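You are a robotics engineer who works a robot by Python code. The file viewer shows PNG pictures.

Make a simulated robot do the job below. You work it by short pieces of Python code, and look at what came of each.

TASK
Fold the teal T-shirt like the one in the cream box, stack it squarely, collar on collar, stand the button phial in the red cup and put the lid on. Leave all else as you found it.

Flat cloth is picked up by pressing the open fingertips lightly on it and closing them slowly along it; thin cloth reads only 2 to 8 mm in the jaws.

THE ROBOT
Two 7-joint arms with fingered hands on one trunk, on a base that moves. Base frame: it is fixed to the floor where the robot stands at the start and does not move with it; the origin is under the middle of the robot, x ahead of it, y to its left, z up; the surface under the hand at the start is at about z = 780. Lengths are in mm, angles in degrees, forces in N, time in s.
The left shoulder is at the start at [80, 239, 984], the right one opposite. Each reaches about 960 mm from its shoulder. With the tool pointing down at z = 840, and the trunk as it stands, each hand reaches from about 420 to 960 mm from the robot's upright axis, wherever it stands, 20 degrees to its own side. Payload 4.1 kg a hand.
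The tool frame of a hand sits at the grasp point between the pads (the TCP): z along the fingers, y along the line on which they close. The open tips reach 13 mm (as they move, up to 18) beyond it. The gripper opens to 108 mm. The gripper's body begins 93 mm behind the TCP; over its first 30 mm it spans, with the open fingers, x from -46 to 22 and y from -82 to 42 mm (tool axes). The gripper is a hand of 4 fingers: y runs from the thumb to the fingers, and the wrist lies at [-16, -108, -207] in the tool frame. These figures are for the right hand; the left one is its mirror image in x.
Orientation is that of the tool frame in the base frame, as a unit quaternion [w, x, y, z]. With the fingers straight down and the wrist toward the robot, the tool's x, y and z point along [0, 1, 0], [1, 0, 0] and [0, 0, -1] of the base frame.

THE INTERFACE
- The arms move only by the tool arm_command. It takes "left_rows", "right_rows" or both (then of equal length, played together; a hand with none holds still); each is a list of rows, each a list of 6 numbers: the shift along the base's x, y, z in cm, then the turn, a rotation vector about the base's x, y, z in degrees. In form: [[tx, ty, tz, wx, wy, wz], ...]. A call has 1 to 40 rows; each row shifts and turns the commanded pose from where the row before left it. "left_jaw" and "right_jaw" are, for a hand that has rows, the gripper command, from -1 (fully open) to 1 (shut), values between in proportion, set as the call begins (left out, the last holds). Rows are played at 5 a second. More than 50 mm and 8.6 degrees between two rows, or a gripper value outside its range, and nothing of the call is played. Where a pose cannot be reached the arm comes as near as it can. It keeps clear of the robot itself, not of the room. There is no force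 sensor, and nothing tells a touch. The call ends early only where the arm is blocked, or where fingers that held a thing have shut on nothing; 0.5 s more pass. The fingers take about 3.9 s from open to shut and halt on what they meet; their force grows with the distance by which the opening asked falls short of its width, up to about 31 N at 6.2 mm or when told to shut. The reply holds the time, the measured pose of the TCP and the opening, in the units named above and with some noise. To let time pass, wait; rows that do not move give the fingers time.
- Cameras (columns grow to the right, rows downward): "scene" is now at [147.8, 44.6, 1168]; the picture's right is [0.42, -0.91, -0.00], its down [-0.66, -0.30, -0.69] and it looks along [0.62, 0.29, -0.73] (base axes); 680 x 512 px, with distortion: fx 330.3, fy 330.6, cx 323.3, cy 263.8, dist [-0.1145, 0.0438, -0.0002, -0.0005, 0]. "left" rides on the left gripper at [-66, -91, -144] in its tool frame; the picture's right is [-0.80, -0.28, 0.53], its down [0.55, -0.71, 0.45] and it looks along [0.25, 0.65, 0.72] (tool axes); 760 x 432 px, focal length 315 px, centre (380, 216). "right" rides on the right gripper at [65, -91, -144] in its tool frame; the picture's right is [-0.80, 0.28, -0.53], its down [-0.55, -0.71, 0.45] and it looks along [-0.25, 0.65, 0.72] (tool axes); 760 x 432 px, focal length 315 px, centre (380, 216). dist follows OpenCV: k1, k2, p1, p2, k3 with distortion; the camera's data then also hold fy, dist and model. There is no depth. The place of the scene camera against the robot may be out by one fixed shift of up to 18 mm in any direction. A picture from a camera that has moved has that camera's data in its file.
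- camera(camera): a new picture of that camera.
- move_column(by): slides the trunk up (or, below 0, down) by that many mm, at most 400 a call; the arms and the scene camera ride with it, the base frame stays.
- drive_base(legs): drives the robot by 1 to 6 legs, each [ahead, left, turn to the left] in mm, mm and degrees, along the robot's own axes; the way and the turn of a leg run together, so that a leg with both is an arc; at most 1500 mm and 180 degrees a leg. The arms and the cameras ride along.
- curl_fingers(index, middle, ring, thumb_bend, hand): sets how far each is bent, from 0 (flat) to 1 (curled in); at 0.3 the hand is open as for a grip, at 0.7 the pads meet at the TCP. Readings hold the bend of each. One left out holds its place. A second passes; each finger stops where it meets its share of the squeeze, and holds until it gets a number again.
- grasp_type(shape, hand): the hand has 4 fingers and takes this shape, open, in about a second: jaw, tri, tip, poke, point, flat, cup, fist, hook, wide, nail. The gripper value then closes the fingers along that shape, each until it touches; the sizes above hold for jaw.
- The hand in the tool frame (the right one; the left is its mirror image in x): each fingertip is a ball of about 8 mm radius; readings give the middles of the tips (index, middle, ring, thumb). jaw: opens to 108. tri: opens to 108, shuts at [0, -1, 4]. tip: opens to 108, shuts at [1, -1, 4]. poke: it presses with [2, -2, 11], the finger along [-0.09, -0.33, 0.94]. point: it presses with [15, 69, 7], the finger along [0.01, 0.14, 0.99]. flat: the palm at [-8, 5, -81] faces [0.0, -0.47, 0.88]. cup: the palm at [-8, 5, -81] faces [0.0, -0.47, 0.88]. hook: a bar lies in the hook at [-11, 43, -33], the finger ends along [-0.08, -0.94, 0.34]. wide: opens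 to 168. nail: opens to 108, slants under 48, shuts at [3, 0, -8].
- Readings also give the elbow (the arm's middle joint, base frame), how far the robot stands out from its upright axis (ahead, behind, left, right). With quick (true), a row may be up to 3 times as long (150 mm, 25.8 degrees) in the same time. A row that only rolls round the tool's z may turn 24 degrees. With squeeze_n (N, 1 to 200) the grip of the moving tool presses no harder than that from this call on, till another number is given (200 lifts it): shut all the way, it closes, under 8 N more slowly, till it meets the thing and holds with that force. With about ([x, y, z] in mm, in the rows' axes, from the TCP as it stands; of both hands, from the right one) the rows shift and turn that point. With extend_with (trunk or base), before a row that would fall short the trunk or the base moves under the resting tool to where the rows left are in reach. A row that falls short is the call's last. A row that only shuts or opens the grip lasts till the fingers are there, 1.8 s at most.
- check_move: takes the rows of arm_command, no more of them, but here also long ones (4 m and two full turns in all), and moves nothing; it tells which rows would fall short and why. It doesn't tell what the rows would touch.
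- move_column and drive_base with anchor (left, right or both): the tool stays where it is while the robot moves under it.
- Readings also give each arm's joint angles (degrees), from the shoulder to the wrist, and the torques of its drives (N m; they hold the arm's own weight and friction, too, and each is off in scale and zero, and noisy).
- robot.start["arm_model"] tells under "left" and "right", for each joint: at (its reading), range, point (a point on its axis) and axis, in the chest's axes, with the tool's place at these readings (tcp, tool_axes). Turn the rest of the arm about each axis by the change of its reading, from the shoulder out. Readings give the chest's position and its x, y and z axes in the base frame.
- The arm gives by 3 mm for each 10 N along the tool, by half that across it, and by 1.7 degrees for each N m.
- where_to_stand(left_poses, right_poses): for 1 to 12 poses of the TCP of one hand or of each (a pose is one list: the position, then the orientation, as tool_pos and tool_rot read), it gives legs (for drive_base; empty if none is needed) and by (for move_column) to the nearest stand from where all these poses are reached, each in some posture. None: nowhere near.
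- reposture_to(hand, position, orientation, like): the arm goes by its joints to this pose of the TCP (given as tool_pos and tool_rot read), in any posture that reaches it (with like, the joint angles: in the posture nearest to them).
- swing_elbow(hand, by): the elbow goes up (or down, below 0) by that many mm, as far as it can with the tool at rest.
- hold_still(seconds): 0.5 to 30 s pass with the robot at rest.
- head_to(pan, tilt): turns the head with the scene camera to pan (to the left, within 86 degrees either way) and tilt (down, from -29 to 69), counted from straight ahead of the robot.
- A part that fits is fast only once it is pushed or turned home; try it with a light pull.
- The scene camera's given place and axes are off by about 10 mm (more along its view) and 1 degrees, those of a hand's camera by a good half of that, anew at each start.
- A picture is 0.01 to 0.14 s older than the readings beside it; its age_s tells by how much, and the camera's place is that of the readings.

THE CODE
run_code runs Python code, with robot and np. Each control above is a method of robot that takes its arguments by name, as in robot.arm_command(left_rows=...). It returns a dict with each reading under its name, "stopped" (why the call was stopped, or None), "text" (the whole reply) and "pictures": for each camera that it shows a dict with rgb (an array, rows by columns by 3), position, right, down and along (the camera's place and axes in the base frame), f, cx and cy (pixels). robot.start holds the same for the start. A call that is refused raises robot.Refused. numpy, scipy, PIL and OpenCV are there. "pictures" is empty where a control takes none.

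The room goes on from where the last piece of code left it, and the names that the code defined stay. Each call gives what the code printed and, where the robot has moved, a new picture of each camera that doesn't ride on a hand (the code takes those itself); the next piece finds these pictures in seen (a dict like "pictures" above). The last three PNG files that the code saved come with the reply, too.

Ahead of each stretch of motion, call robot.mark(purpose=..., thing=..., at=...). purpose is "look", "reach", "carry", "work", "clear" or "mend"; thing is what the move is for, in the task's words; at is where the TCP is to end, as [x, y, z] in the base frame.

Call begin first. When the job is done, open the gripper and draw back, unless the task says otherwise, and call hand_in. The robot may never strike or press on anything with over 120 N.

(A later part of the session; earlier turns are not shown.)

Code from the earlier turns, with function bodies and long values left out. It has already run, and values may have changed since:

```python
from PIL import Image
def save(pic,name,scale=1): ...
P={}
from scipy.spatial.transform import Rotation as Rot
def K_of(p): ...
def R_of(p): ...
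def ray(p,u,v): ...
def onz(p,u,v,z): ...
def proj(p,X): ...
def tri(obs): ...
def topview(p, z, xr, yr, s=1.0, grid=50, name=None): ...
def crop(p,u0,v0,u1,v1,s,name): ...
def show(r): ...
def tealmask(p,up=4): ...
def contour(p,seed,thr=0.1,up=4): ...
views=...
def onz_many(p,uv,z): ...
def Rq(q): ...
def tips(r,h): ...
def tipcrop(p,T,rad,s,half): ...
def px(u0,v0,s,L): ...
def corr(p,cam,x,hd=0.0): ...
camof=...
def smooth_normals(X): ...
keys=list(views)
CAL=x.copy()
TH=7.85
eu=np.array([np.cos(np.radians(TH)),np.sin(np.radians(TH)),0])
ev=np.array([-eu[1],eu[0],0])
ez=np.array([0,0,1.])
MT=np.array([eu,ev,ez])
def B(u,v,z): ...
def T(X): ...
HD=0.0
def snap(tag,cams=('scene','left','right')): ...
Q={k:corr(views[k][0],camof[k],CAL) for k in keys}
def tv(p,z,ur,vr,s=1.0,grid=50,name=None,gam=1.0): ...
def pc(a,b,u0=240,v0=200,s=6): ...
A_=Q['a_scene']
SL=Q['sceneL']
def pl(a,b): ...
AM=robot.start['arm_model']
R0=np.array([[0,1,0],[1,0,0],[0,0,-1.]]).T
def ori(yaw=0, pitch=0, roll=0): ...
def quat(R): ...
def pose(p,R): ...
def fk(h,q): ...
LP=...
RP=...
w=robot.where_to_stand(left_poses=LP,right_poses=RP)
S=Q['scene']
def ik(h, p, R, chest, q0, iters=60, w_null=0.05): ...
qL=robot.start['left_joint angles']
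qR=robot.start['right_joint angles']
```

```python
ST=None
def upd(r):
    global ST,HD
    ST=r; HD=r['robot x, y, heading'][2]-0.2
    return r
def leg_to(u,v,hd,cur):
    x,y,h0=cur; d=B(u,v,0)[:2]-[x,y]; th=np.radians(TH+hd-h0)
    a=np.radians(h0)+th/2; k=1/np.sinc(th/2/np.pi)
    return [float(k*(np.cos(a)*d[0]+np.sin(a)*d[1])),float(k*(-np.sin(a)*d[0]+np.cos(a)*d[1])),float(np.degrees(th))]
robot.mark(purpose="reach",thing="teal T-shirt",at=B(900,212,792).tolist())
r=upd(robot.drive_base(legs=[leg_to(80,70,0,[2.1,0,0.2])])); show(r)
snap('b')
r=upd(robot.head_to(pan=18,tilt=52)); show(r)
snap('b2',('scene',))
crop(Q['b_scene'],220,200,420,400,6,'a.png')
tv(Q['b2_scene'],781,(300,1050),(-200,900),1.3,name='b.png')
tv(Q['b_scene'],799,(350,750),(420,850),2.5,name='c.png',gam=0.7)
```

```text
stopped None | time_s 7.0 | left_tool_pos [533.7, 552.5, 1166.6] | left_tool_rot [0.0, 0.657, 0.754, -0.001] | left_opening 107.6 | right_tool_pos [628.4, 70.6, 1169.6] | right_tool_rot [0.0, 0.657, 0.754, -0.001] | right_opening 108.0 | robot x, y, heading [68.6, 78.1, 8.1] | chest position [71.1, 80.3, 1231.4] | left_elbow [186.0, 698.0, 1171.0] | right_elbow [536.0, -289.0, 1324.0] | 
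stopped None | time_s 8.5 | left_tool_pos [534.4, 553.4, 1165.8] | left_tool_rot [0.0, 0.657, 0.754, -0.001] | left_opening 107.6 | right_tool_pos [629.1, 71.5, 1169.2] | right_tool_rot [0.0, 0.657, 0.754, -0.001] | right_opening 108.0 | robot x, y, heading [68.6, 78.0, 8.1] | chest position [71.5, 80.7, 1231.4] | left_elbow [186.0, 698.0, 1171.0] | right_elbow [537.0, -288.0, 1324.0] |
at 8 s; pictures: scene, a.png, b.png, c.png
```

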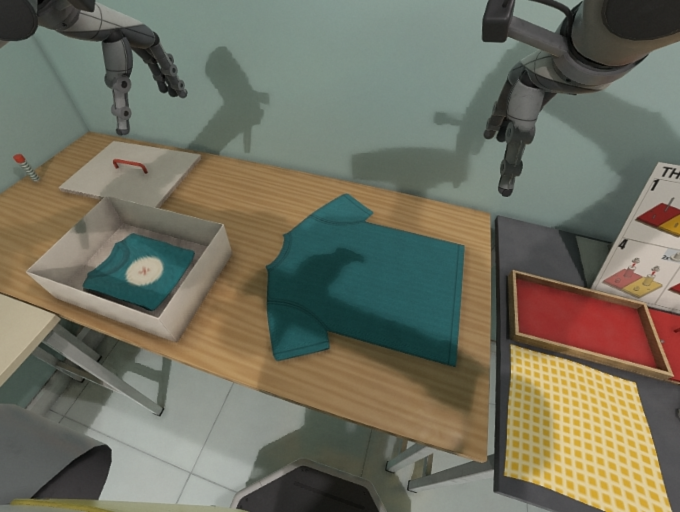

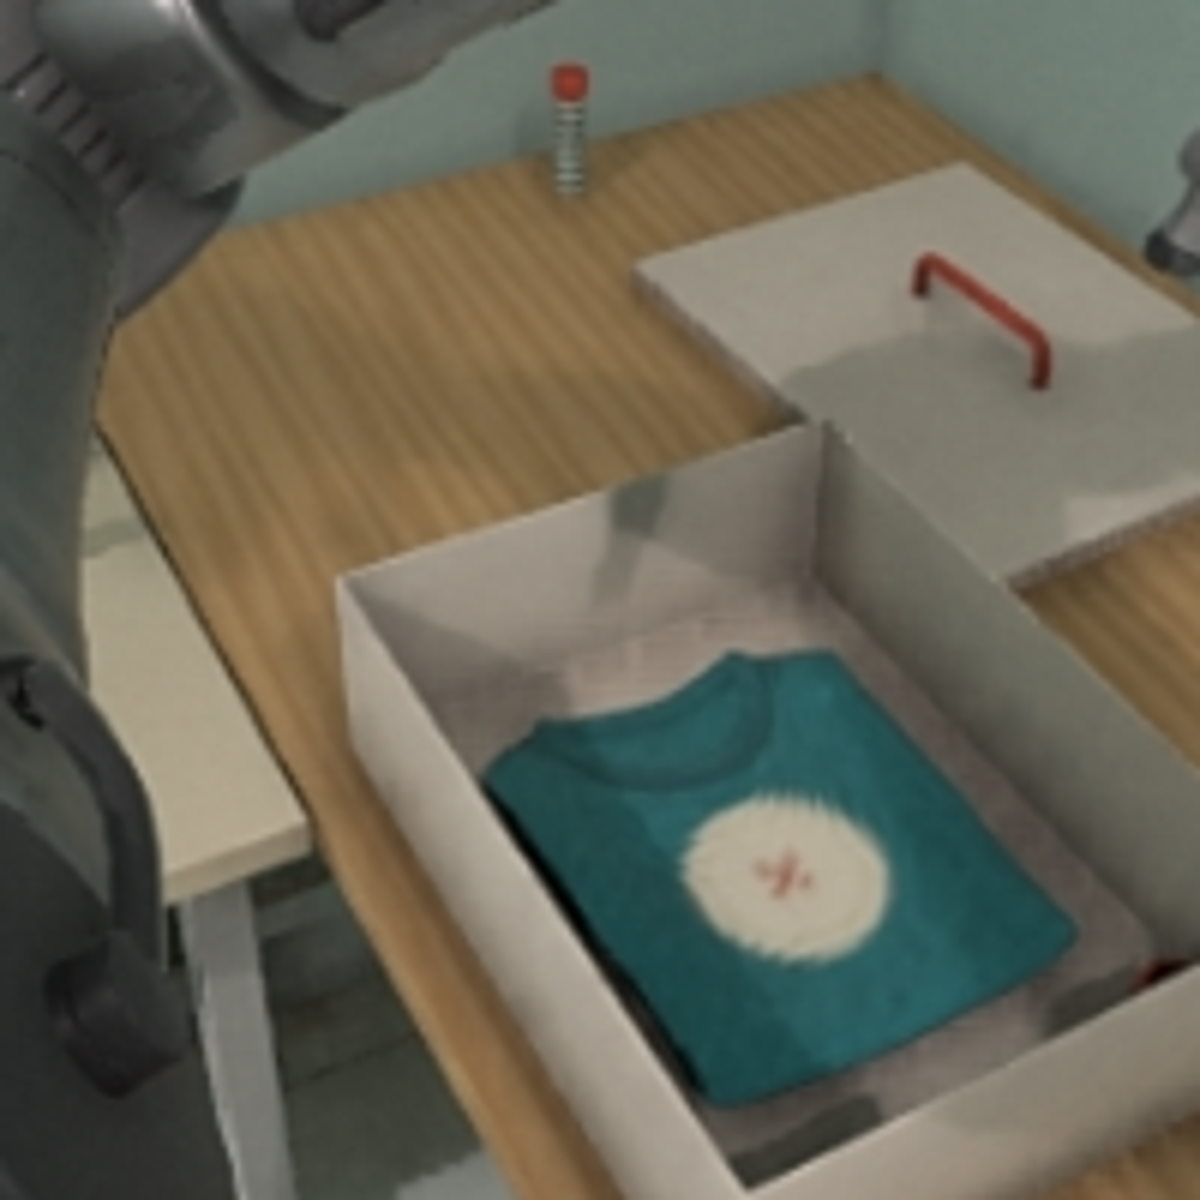

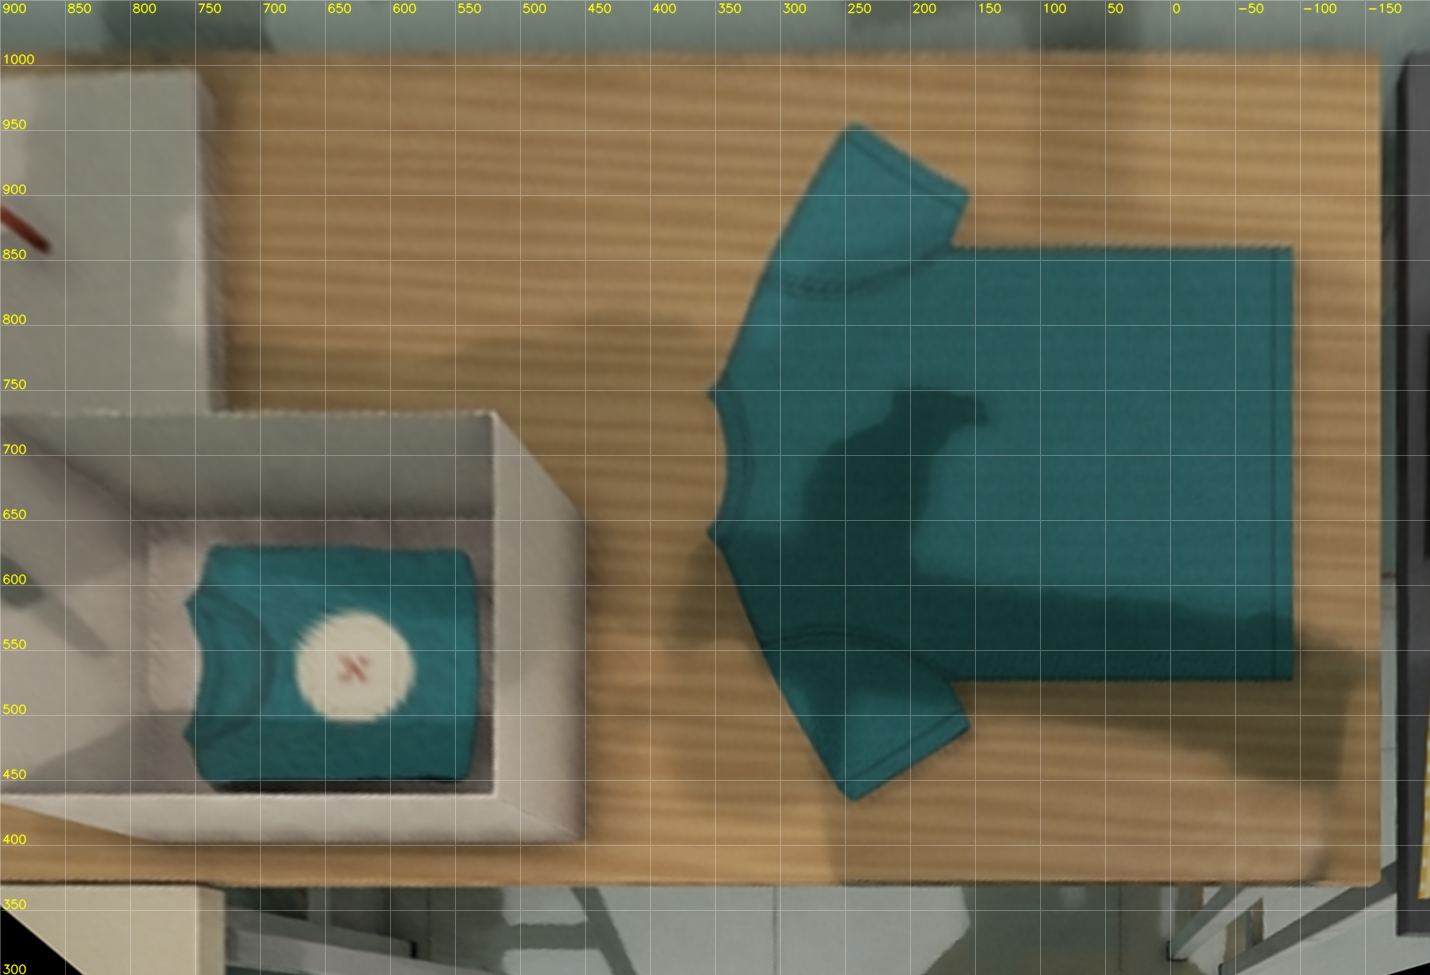

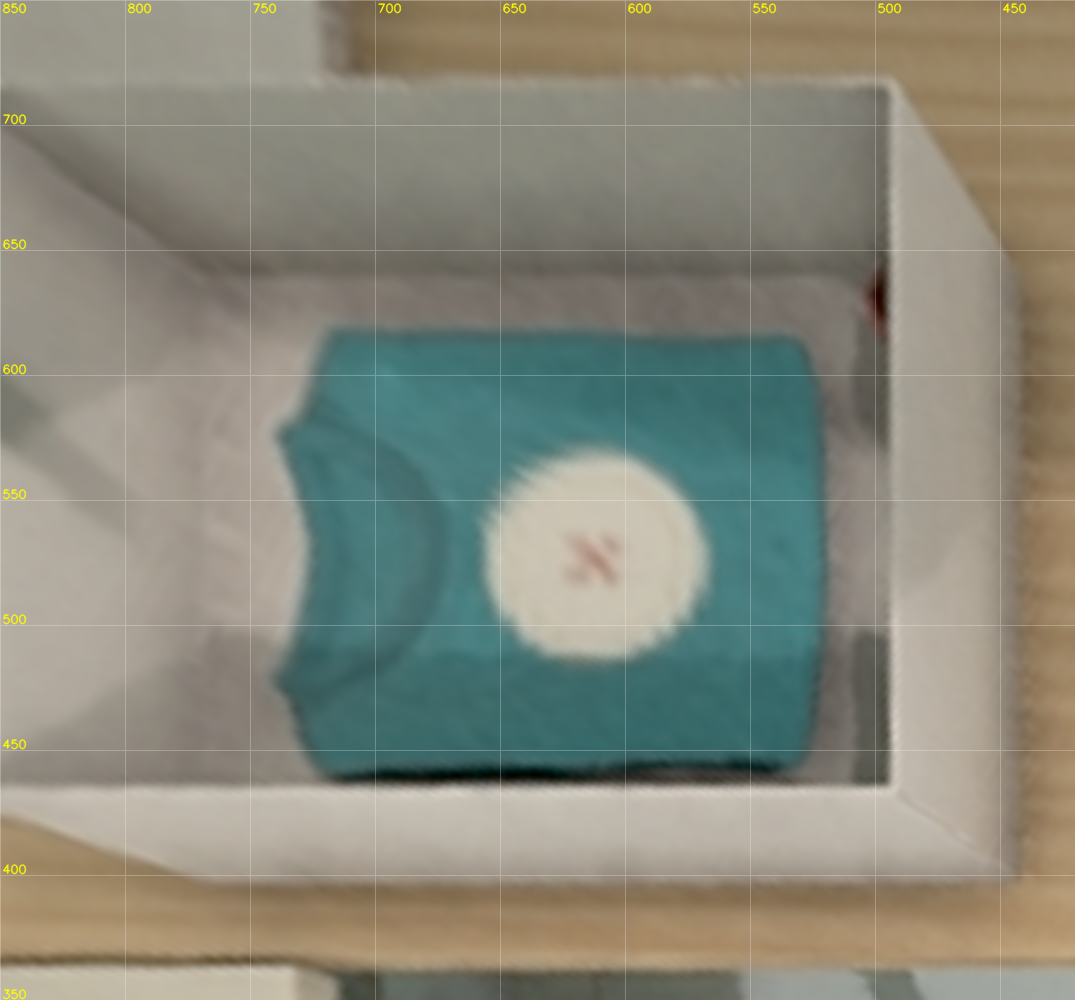

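```python
from scipy.spatial.transform import Slerp
from scipy.interpolate import PchipInterpolator
CMD={}
def sync(r=None,hs=('left','right')):
    r=r or ST
    for h in hs: CMD[h]=(np.array(r[h+'_tool_pos'],float),Rq(r[h+'_tool_rot']))
sync()
def rows_of(h,poses):
    p0,R0_=CMD[h]; rows=[]
    for p,R in poses:
        rows.append([float(a) for a in list((p-p0)/10)+list(np.degrees(Rot.from_matrix(R@R0_.T).as_rotvec()))]); p0,R0_=p,R
    return rows
def ease(n,kind='s'):
    t=np.arange(1,n+1)/n
    if kind=='lin': return t
    if kind=='in': return 1-np.cos(t*np.pi/2)
    if kind=='out': return np.sin(t*np.pi/2)
    return 0.3*t+0.7*(0.5-0.5*np.cos(np.pi*t))
def path(h,way,n,kind='s',ts=None,start=None):
    # smooth path through the way points (base pos, R)
    W=[start or CMD[h]]+list(way); ps=np.array([w[0] for w in W]); Rs=Rot.from_matrix([w[1] for w in W])
    if ts is None:
        d=np.linalg.norm(np.diff(ps,axis=0),axis=1); a=np.degrees((Rs[1:]*Rs[:-1].inv()).magnitude())
        s=np.r_[0,np.cumsum(np.maximum(np.maximum(d,a*5.5),1e-3))]; s/=s[-1]
    else: s=np.r_[0,ts]/ts[-1]
    t=np.clip(ease(n,kind),0,1)
    pp=PchipInterpolator(s,ps)(t); RR=Slerp(s,Rs)(t).as_matrix()
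    return list(zip(pp,RR))
def chk(L=None,R=None):
    kw={}
    if L: kw['left_rows']=rows_of('left',L)
    if R: kw['right_rows']=rows_of('right',R)
    for k,v in kw.items():
        v=np.array(v); print(k,len(v),'max step',np.linalg.norm(v[:,:3],axis=1).max().round(2),np.linalg.norm(v[:,3:],axis=1).max().round(2))
    c=robot.check_move(**kw); print(c['text']); return c
def rep(r):
    print('t',r['time_s'],'stopped',r['stopped'])
    for h in ('left','right'):
        p=np.array(r[h+'_tool_pos']); R=Rq(r[h+'_tool_rot'])
        print(h,'uvz',T(p),'err',T(p-CMD[h][0]),'rerr',T(np.degrees(Rot.from_matrix(R@CMD[h][1].T).as_rotvec())),'open',r[h+'_opening'],'elbow',T(r[h+'_elbow']).round(),'q',np.round(r[h+'_joint angles']).astype(int).tolist())
        print('    tips',r[h+'_fingertips'],'z',tips(r,h)[:,2])
def go(L=None,R=None,lj=None,rj=None,quiet=False,**kw):
    if L: kw['left_rows']=rows_of('left',L)
    if R: kw['right_rows']=rows_of('right',R)
    if lj is not None: kw['left_jaw']=float(lj)
    if rj is not None: kw['right_jaw']=float(rj)
    r=upd(robot.arm_command(**kw))
    if L: CMD['left']=(np.array(L[-1][0]),L[-1][1])
    if R: CMD['right']=(np.array(R[-1][0]),R[-1][1])
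    if r['stopped']: print('STOPPED',r['text'][:600])
    if not quiet: rep(r)
    return r
def J(o): return 1-o/54.
L=path('left',[(B(800,270,960),ori(0,2)),(B(900,212,815),ori(0,2))],20)
R=path('right',[(B(770,-60,960),ori(0,2)),(B(826,-70,815),ori(0,2))],20)
c=chk(L,R)
```

```text
left_rows 20 max step 3.68 0.22
right_rows 20 max step 2.83 0.23
every row is in reach
left fingertips at the last pose, as now bent (base frame): [[923.0, 331.0, 815.0], [922.0, 350.0, 815.0], [919.0, 368.0, 819.0], [800.0, 330.0, 812.0]]
right fingertips at the last pose, as now bent (base frame): [[886.0, 59.0, 814.0], [890.0, 41.0, 814.0], [892.0, 23.0, 818.0], [767.0, 27.0, 812.0]]
at 8 s; pictures: scene
```

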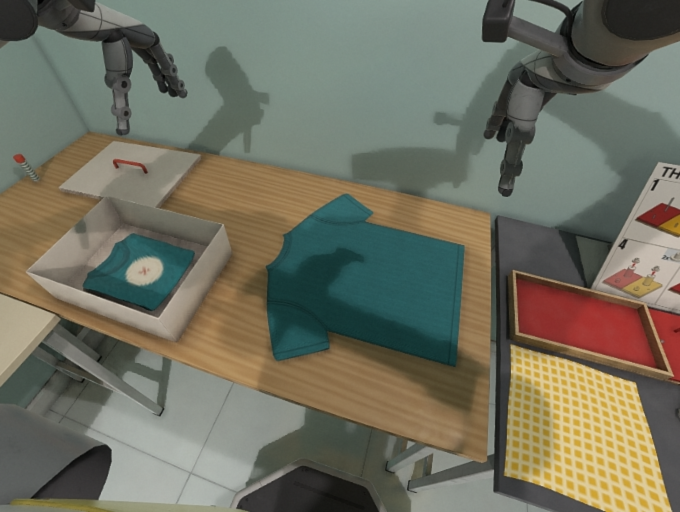

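```python
robot.mark(purpose="reach",thing="teal T-shirt, far sleeve and hem corner",at=B(900,212,792).tolist())
r=go(L,R,J(40),J(40))
snap('c')
save(Q['c_left'],'a.png',2);save(Q['c_right'],'b.png',2)
a=tv(Q['c_left'],781,(750,1000),(100,350),2.8); b=tv(Q['c_right'],781,(700,950),(-150,100),2.8)
Image.fromarray(np.hstack([a,b])).save('c.png')
```

```text
t 13.6 stopped None
left uvz [898.7 211.1 816.1] err [-1.3 -0.9  1.1] rerr [ 0.1  0.1 -0.1] open 41.0 elbow [ 476.  384. 1029.] q [51, 23, -50, 64, 24, -59, 50]
    tips [[-9.4, 27.7, 4.2], [9.9, 27.3, 4.9], [27.4, 28.5, -0.5], [1.7, -28.1, 3.1]] z [812.8 812.1 817.6 812.1]
right uvz [825.1 -71.2 816.2] err [-0.9 -1.2  1.2] rerr [0.2 0.  0.2] open 41.7 elbow [ 496. -327. 1126.] q [62, 39, -68, 73, -138, 54, -122]
    tips [[7.5, 28.2, 3.7], [-9.5, 28.3, 4.3], [-27.2, 28.5, 0.1], [-1.9, -27.9, 3.4]] z [813.5 812.8 817.  811.8]
at 14 s; pictures: scene, a.png, b.png, c.png
```

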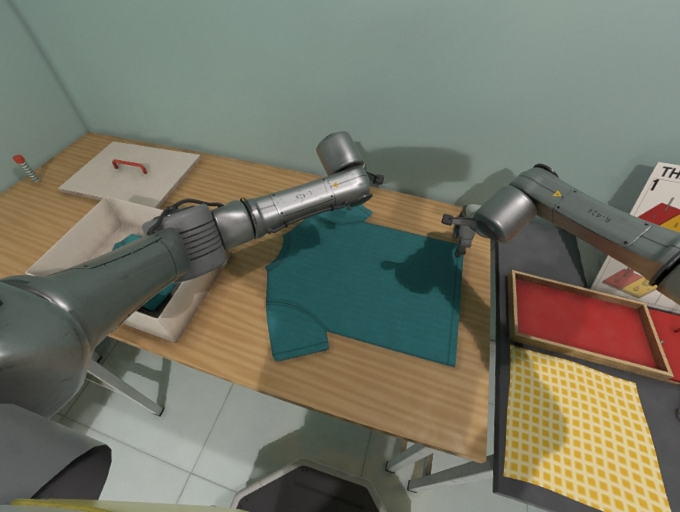

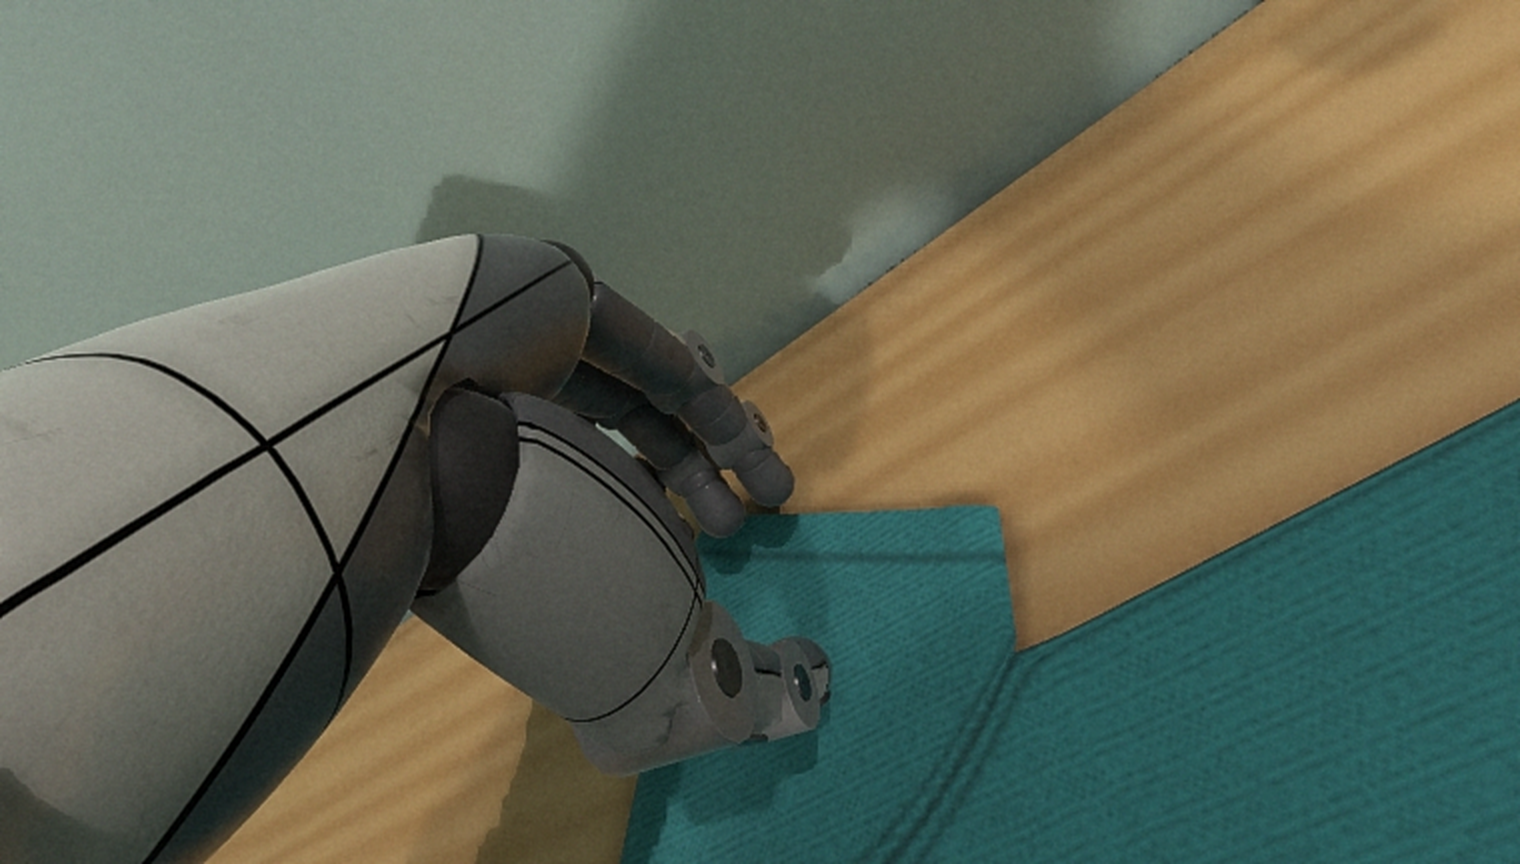

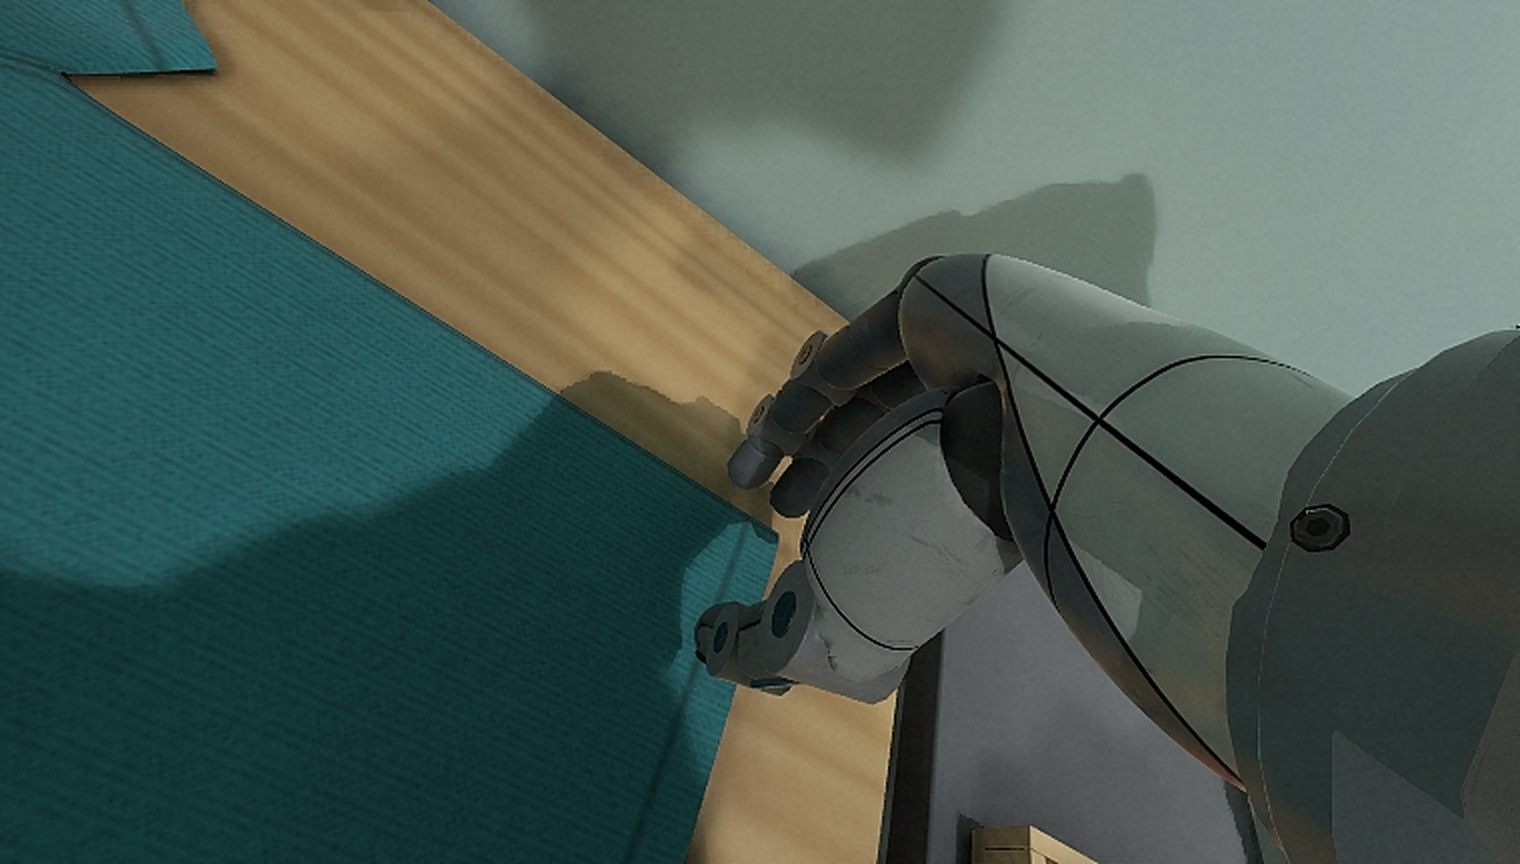

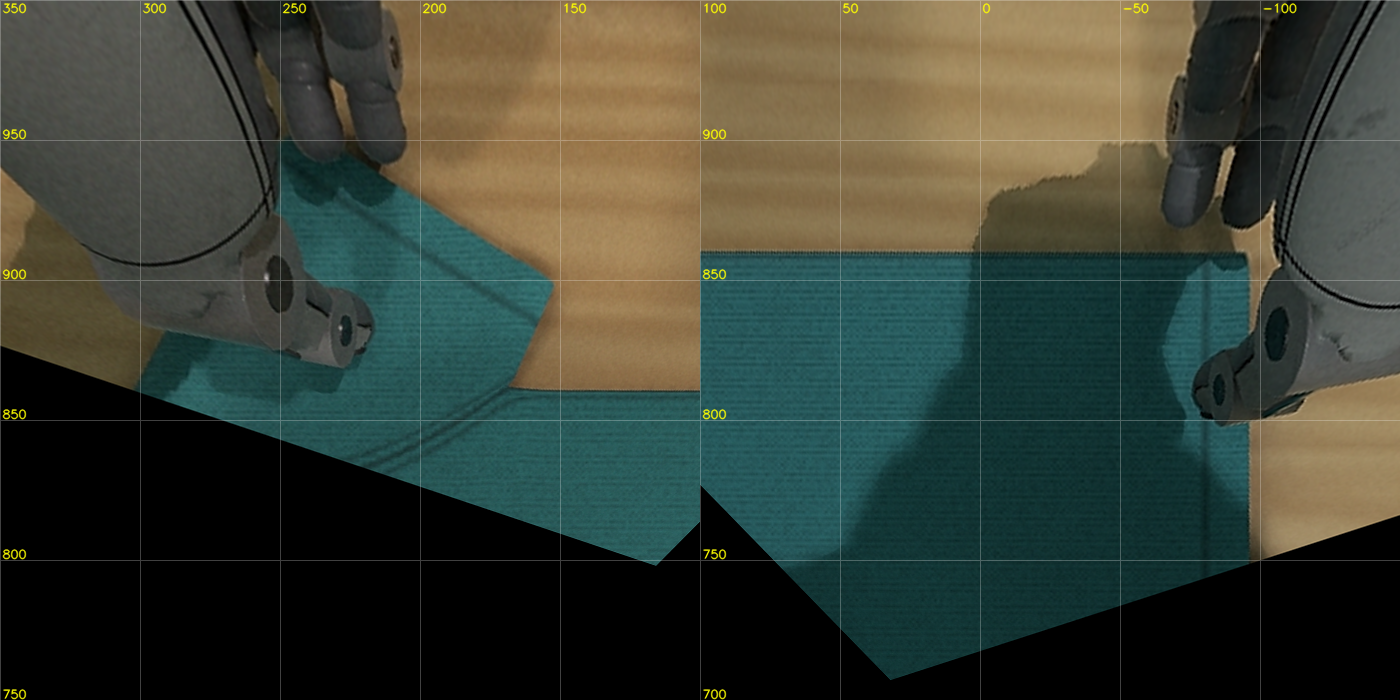

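```python
tq0={h:np.array(ST[h+'_joint torques']) for h in ('left','right')}
L=path('left',[(B(901,214,792.5),ori(0,1.5))],6,'out')
R=path('right',[(B(828,-69,792.5),ori(0,1.0))],6,'out')
r=go(L,R)
for h in ('left','right'): print(np.array(r[h+'_joint torques'])-tq0[h], r[h+'_bend'])
snap('d')
def pair(tag,name='a.png',s=3,box=(250,140,510,400)):
    ims=[]
    for c in ('left','right'):
        im=Image.fromarray(np.asarray(P[tag+'_'+c]['rgb']).astype(np.uint8)).crop(box); im=im.resize((im.width*s,im.height*s),Image.BICUBIC)
        ims.append((255*(np.array(im)/255.)**0.75).astype(np.uint8))
    Image.fromarray(np.hstack(ims)).save(name)
pair('d')
```

```text
t 15.1 stopped None
left uvz [899.7 212.4 794.3] err [-1.3 -1.6  1.8] rerr [ 0.1 -0.2 -0.1] open 41.0 elbow [ 474.  375. 1024.] q [51, 21, -50, 60, 23, -56, 50]
    tips [[-9.4, 27.7, 4.2], [9.9, 27.3, 4.9], [27.4, 28.5, -0.5], [1.7, -28.1, 3.1]] z [790.9 790.2 795.7 790.4]
right uvz [827.  -70.5 794.4] err [-1.  -1.5  1.9] rerr [ 0.1 -0.3  0.2] open 41.7 elbow [ 496. -318. 1116.] q [62, 38, -69, 69, -138, 52, -123]
    tips [[7.5, 28.2, 3.7], [-9.5, 28.3, 4.3], [-27.2, 28.5, 0.1], [-1.9, -27.9, 3.4]] z [791.4 790.7 794.9 790.4]
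[-0.1 -0.7 -1.  -0.6  0.1 -0.1  0. ] [0.55, 0.55, 0.55, 0.54]
[-0.7 -0.2 -1.2 -1.  -0.1  0.2 -0.1] [0.55, 0.55, 0.55, 0.54]
at 15 s; pictures: scene, a.png
```

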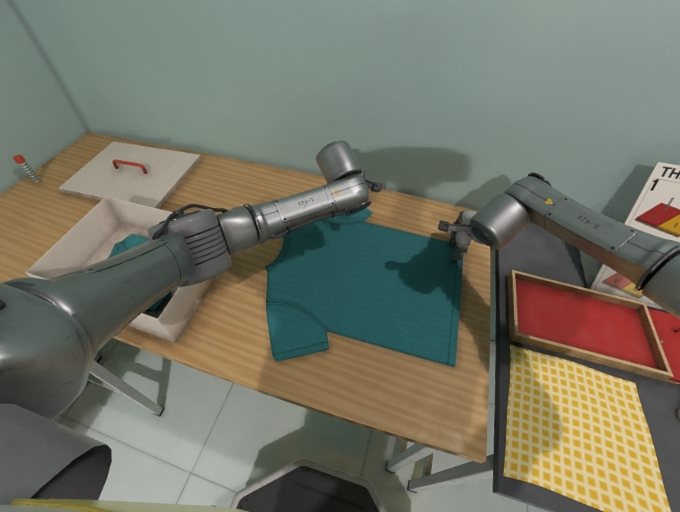

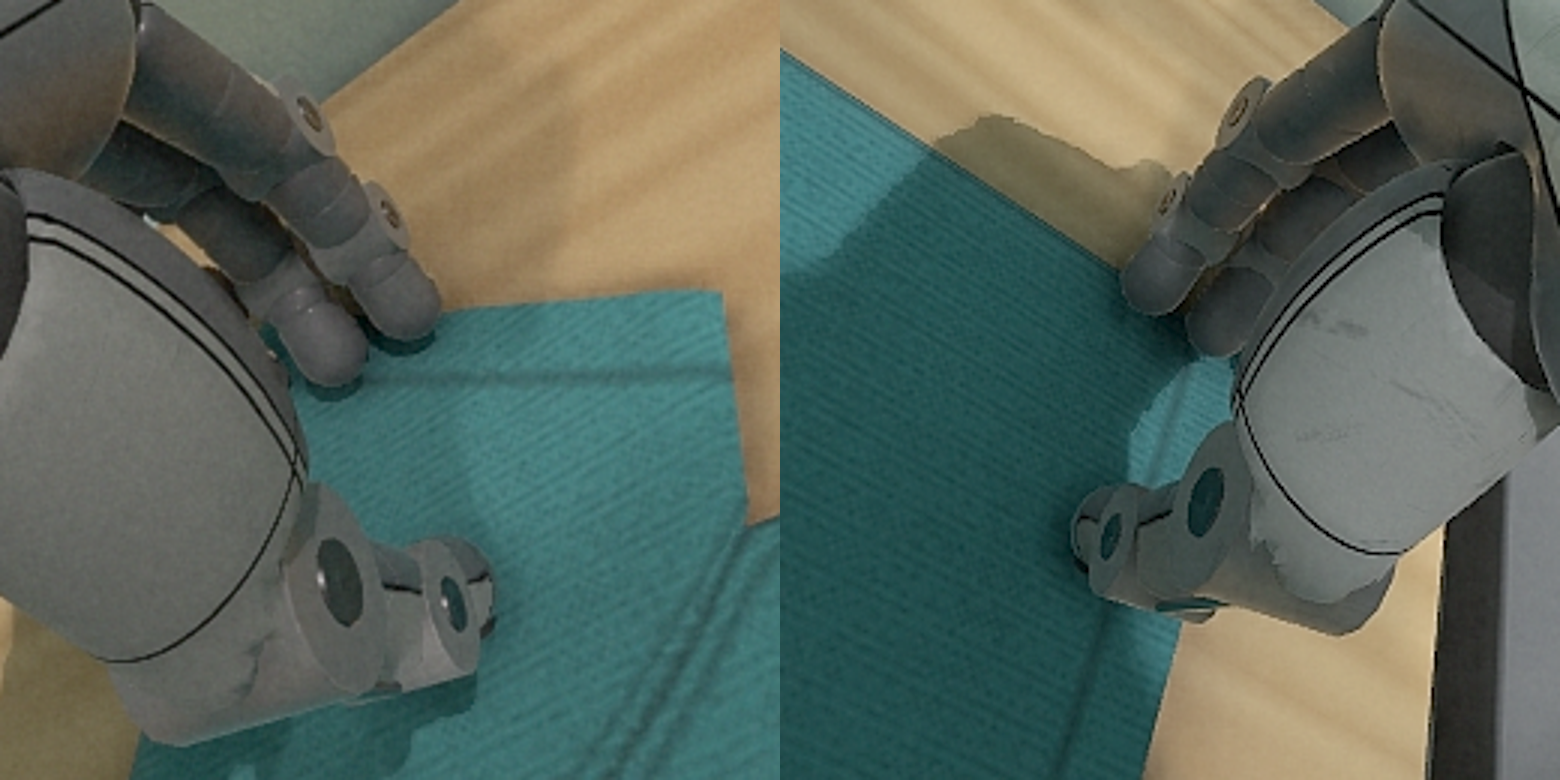

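```python
def shift(h,du=0,dv=0,dz=0): return (CMD[h][0]+B(du,dv,dz),CMD[h][1])
r=go([shift('left',dz=-2)],[shift('right',dz=-2)])
for h in ('left','right'): print(np.array(r[h+'_joint torques'])-tq0[h], r[h+'_bend'])
snap('d',('left','right'));pair('d')
```

```text
t 15.7 stopped None
left uvz [899.5 212.4 794.5] err [-1.5 -1.6  4. ] rerr [ 0.1 -0.2 -0.1] open 39.4 elbow [ 474.  374. 1024.] q [51, 21, -50, 60, 23, -55, 50]
    tips [[-9.4, 27.7, 4.2], [9.9, 27.3, 4.9], [27.4, 28.5, -0.5], [1.7, -28.1, 3.1]] z [791.1 790.4 795.9 790.6]
right uvz [826.8 -70.3 794.7] err [-1.2 -1.3  4.2] rerr [ 0.2 -0.2  0.2] open 40.2 elbow [ 497. -316. 1116.] q [62, 37, -69, 69, -138, 52, -123]
    tips [[7.5, 28.2, 3.7], [-9.5, 28.3, 4.3], [-27.2, 28.5, 0.1], [-1.9, -27.9, 3.4]] z [791.6 791.  795.1 790.7]
[-2.4 -0.8 -1.7 -1.2  0.4 -0.4 -0.1] [0.55, 0.55, 0.55, 0.56]
[-4.  -1.8 -3.8 -0.9  0.2  0.   0.1] [0.55, 0.55, 0.55, 0.56]
at 16 s; pictures: scene, a.png
```

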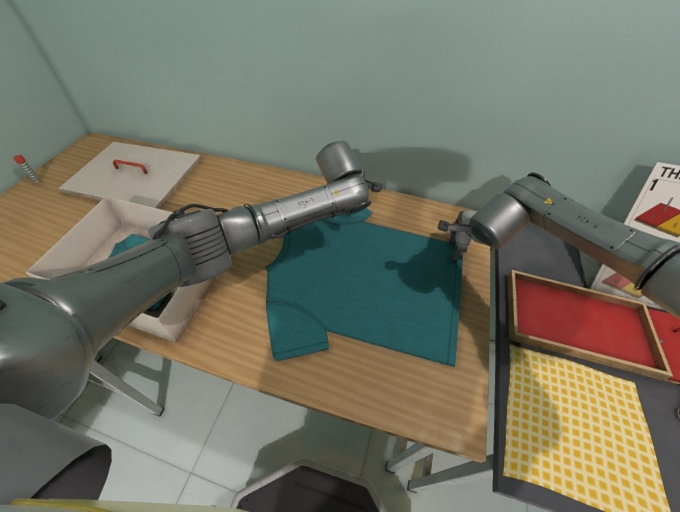

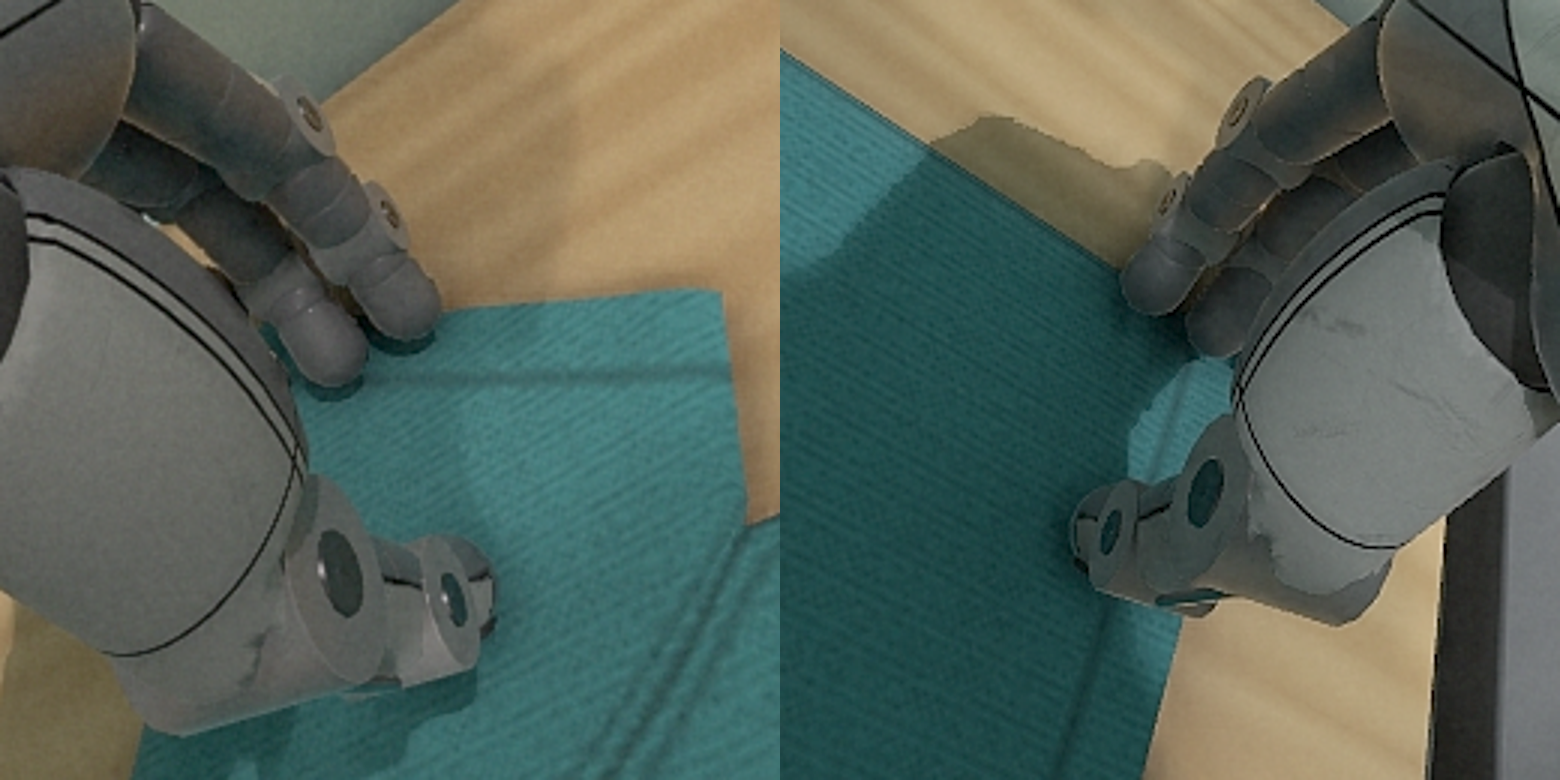

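```python
r=go([(CMD['left'][0],ori(0,-1.2))],[(CMD['right'][0],ori(0,-1.7))])
for h in ('left','right'): print(np.array(r[h+'_joint torques'])-tq0[h], r[h+'_bend'])
snap('d',('left','right'));pair('d')
```

```text
t 16.5 stopped None
left uvz [900.7 212.5 794.3] err [-0.3 -1.5  3.8] rerr [-0.1 -0.2  0. ] open 39.4 elbow [ 482.  367. 1032.] q [52, 20, -50, 58, 27, -57, 47]
    tips [[-9.4, 27.7, 4.2], [10.3, 27.6, 3.9], [27.4, 28.5, -0.5], [1.5, -28.6, 2.5]] z [789.6 789.9 794.3 792.3]
right uvz [827.4 -70.2 794.2] err [-0.6 -1.2  3.7] rerr [-0.1 -0.4  0.2] open 38.6 elbow [ 500. -310. 1118.] q [62, 37, -69, 66, -134, 52, -126]
    tips [[8.4, 27.7, 3.5], [-10.1, 27.3, 4.4], [-27.2, 28.5, 0.1], [-1.9, -27.9, 3.4]] z [790.1 789.2 793.5 791.4]
[-2.1 -0.8 -1.6 -1.3  0.3 -0.4 -0. ] [0.56, 0.56, 0.55, 0.56]
[-4.2 -0.8 -3.3 -0.5  0.2  0.4 -0.1] [0.55, 0.55, 0.55, 0.56]
at 16 s; pictures: scene, a.png
```

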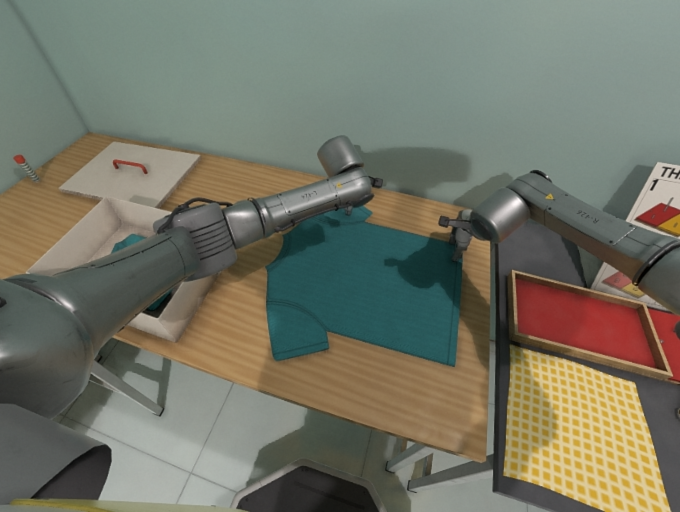

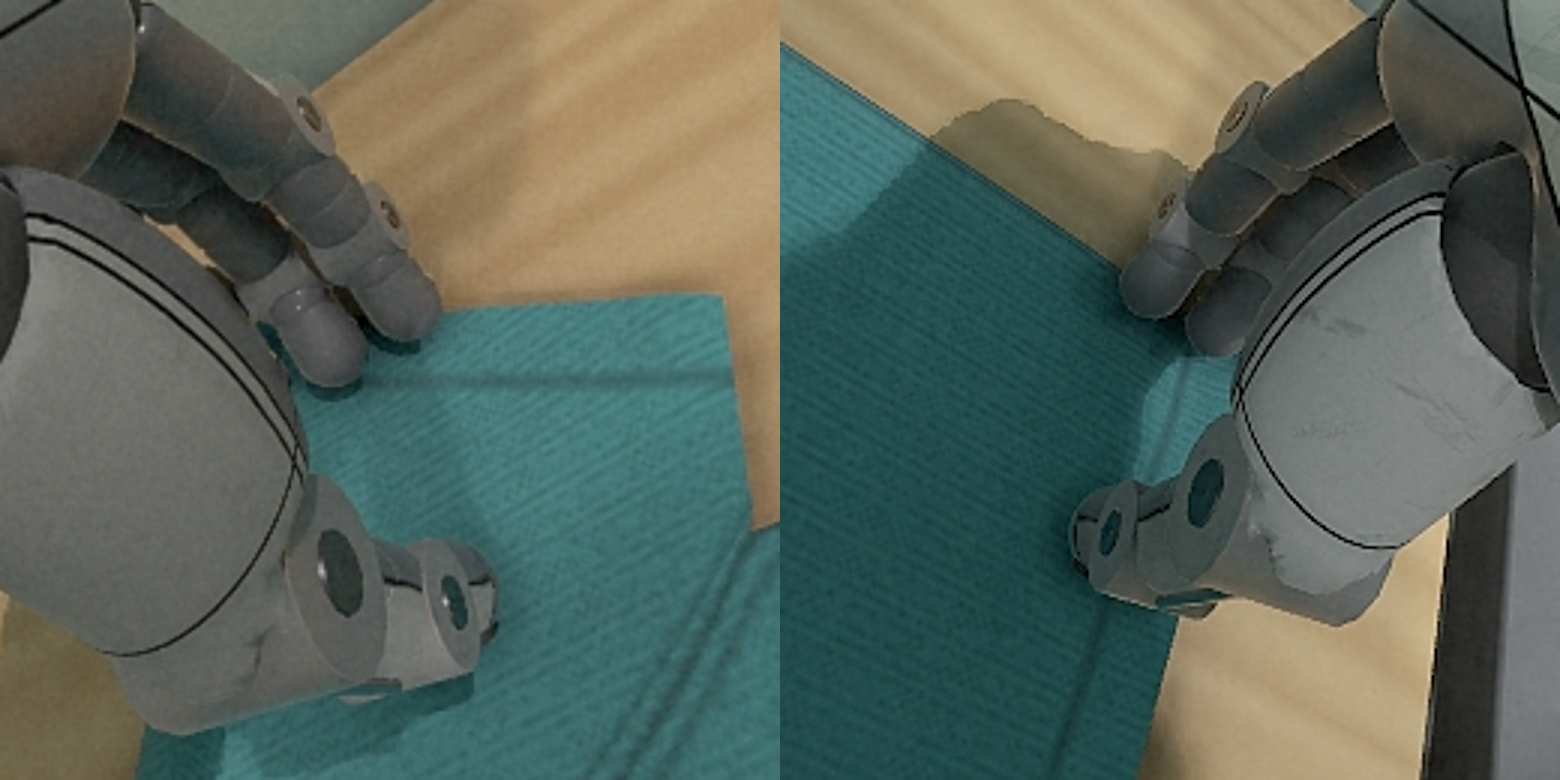

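```python
robot.mark(purpose="work",thing="teal T-shirt: fold far side in",at=B(680,214,805).tolist())
L=path('left',[shift('left',du=-17)],7,'lin'); R=path('right',[shift('right',du=-17)],7,'lin')
L+= [L[-1]]*2; R+=[R[-1]]*2
r=go(L,R,1,1)
snap('e',('left','right'));pair('e')
```

```text
t 18.8 stopped None
left uvz [882.8 212.4 794.6] err [-1.2 -1.6  4.1] rerr [ 0.   0.  -0.1] open 0.0 elbow [ 473.  385. 1024.] q [51, 23, -51, 64, 26, -59, 50]
    tips [[-10.4, 2.2, 5.0], [7.3, 5.5, 4.9], [26.7, 0.1, 0.5], [-1.2, -7.9, 5.3]] z [789.6 789.6 794.1 789.5]
right uvz [809.5 -69.8 794.6] err [-1.5 -0.8  4.1] rerr [-0.1 -0.2  0.2] open 0.0 elbow [ 496. -322. 1118.] q [62, 38, -70, 71, -135, 54, -124]
    tips [[9.8, 2.0, 4.3], [-8.0, 4.9, 5.3], [-27.3, 0.3, 1.2], [0.5, -9.0, 3.8]] z [790.2 789.2 793.4 791. ]
at 19 s; pictures: scene, a.png
```

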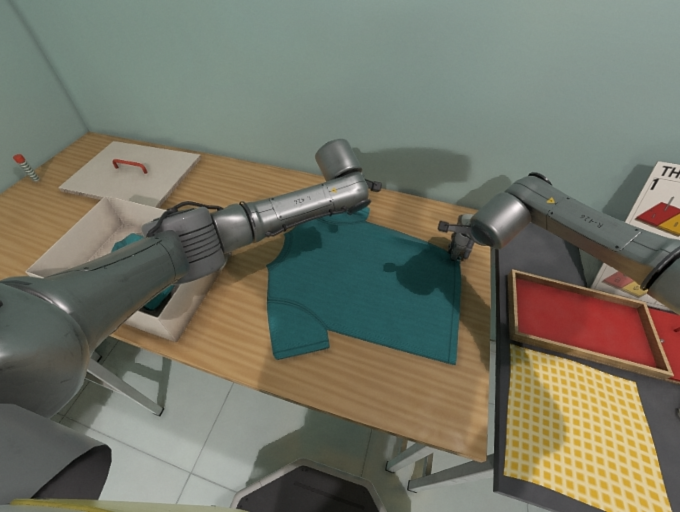

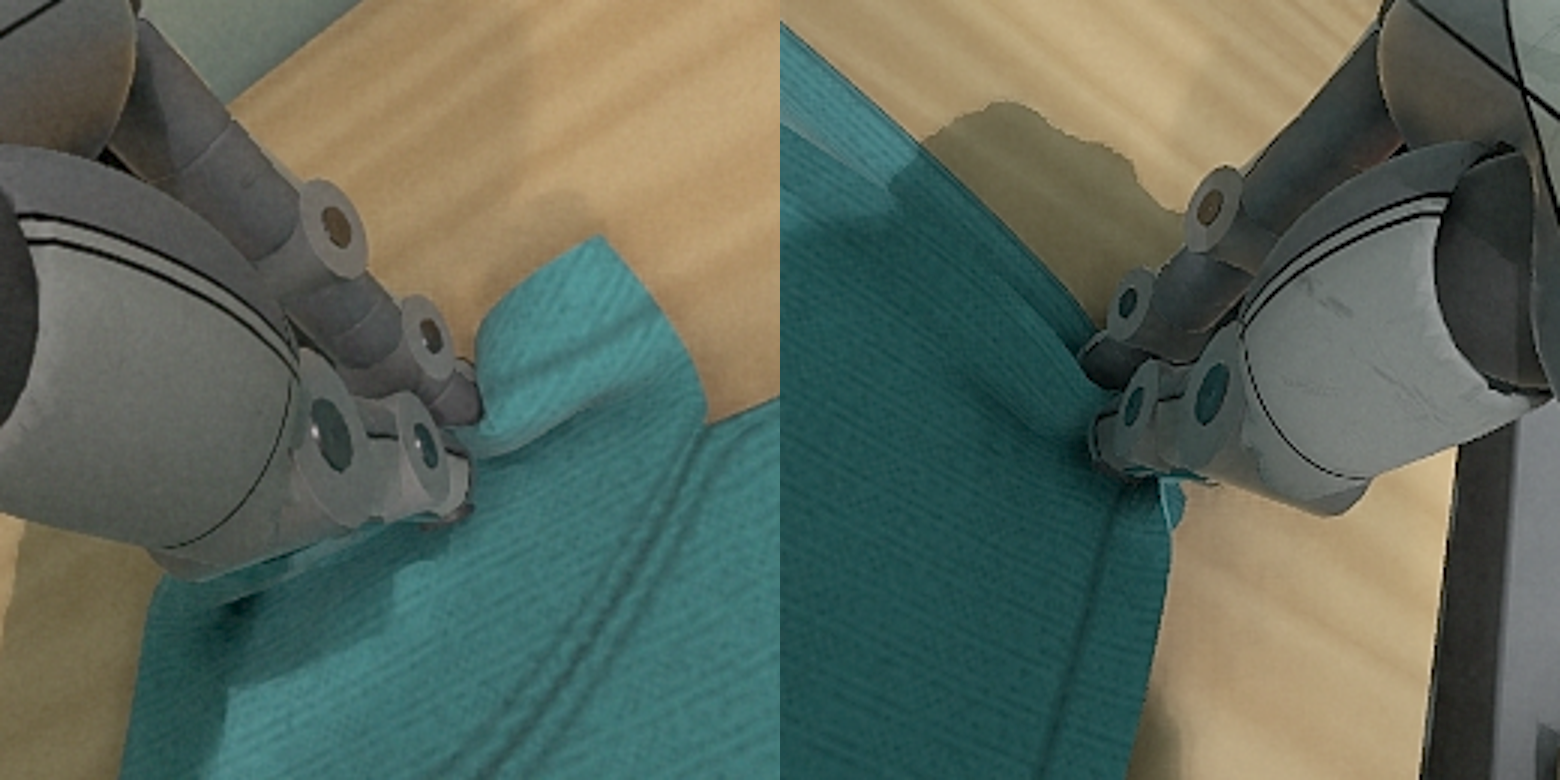

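```python
OFF={'left':B(-1.2,-1.2,1.1),'right':B(-1.0,-1.2,1.2)}
for h in OFF: CMD[h]=(CMD[h][0]+OFF[h],CMD[h][1])   # bring my record of the commanded pose in line with the readings
L=path('left',[(B(872,212.5,825),ori(0,0)),(B(835,212.5,862),ori(0,4)),(B(786,212.5,878),ori(0,10))],9,'s',ts=[1,2,3])
R=path('right',[(B(806,-70,803),ori(0,0)),(B(796,-70,811),ori(0,4)),(B(783,-70,815),ori(0,10))],9,'s',ts=[1,2,3])
r=go(L,R)
snap('f');save(Q['f_left'],'a.png',2);save(Q['f_right'],'b.png',2)
crop(Q['f_scene'],240,150,520,390,5,'c.png')
```

```text
t 22.4 stopped None
left uvz [785.5 212.4 878.7] err [-0.5 -0.1  0.7] rerr [-0.3  0.   0.1] open 0.0 elbow [409. 468. 991.] q [38, 33, -48, 102, 10, -74, 62]
    tips [[-10.2, 4.9, 4.9], [12.8, 2.9, 3.7], [27.0, 0.5, -0.8], [-1.2, -5.7, 3.6]] z [874.8 875.5 879.4 874.2]
right uvz [783.3 -69.9 814.7] err [ 0.3  0.1 -0.3] rerr [ 0.1 -0.1 -0. ] open 0.0 elbow [ 475. -358. 1115.] q [58, 44, -69, 90, -154, 59, -106]
    tips [[10.3, 3.0, 5.2], [-7.0, 5.3, 4.9], [-27.3, 0.3, 1.2], [0.0, -8.1, 3.6]] z [810.1 810.8 813.5 809.7]
at 22 s; pictures: scene, a.png, b.png, c.png
```

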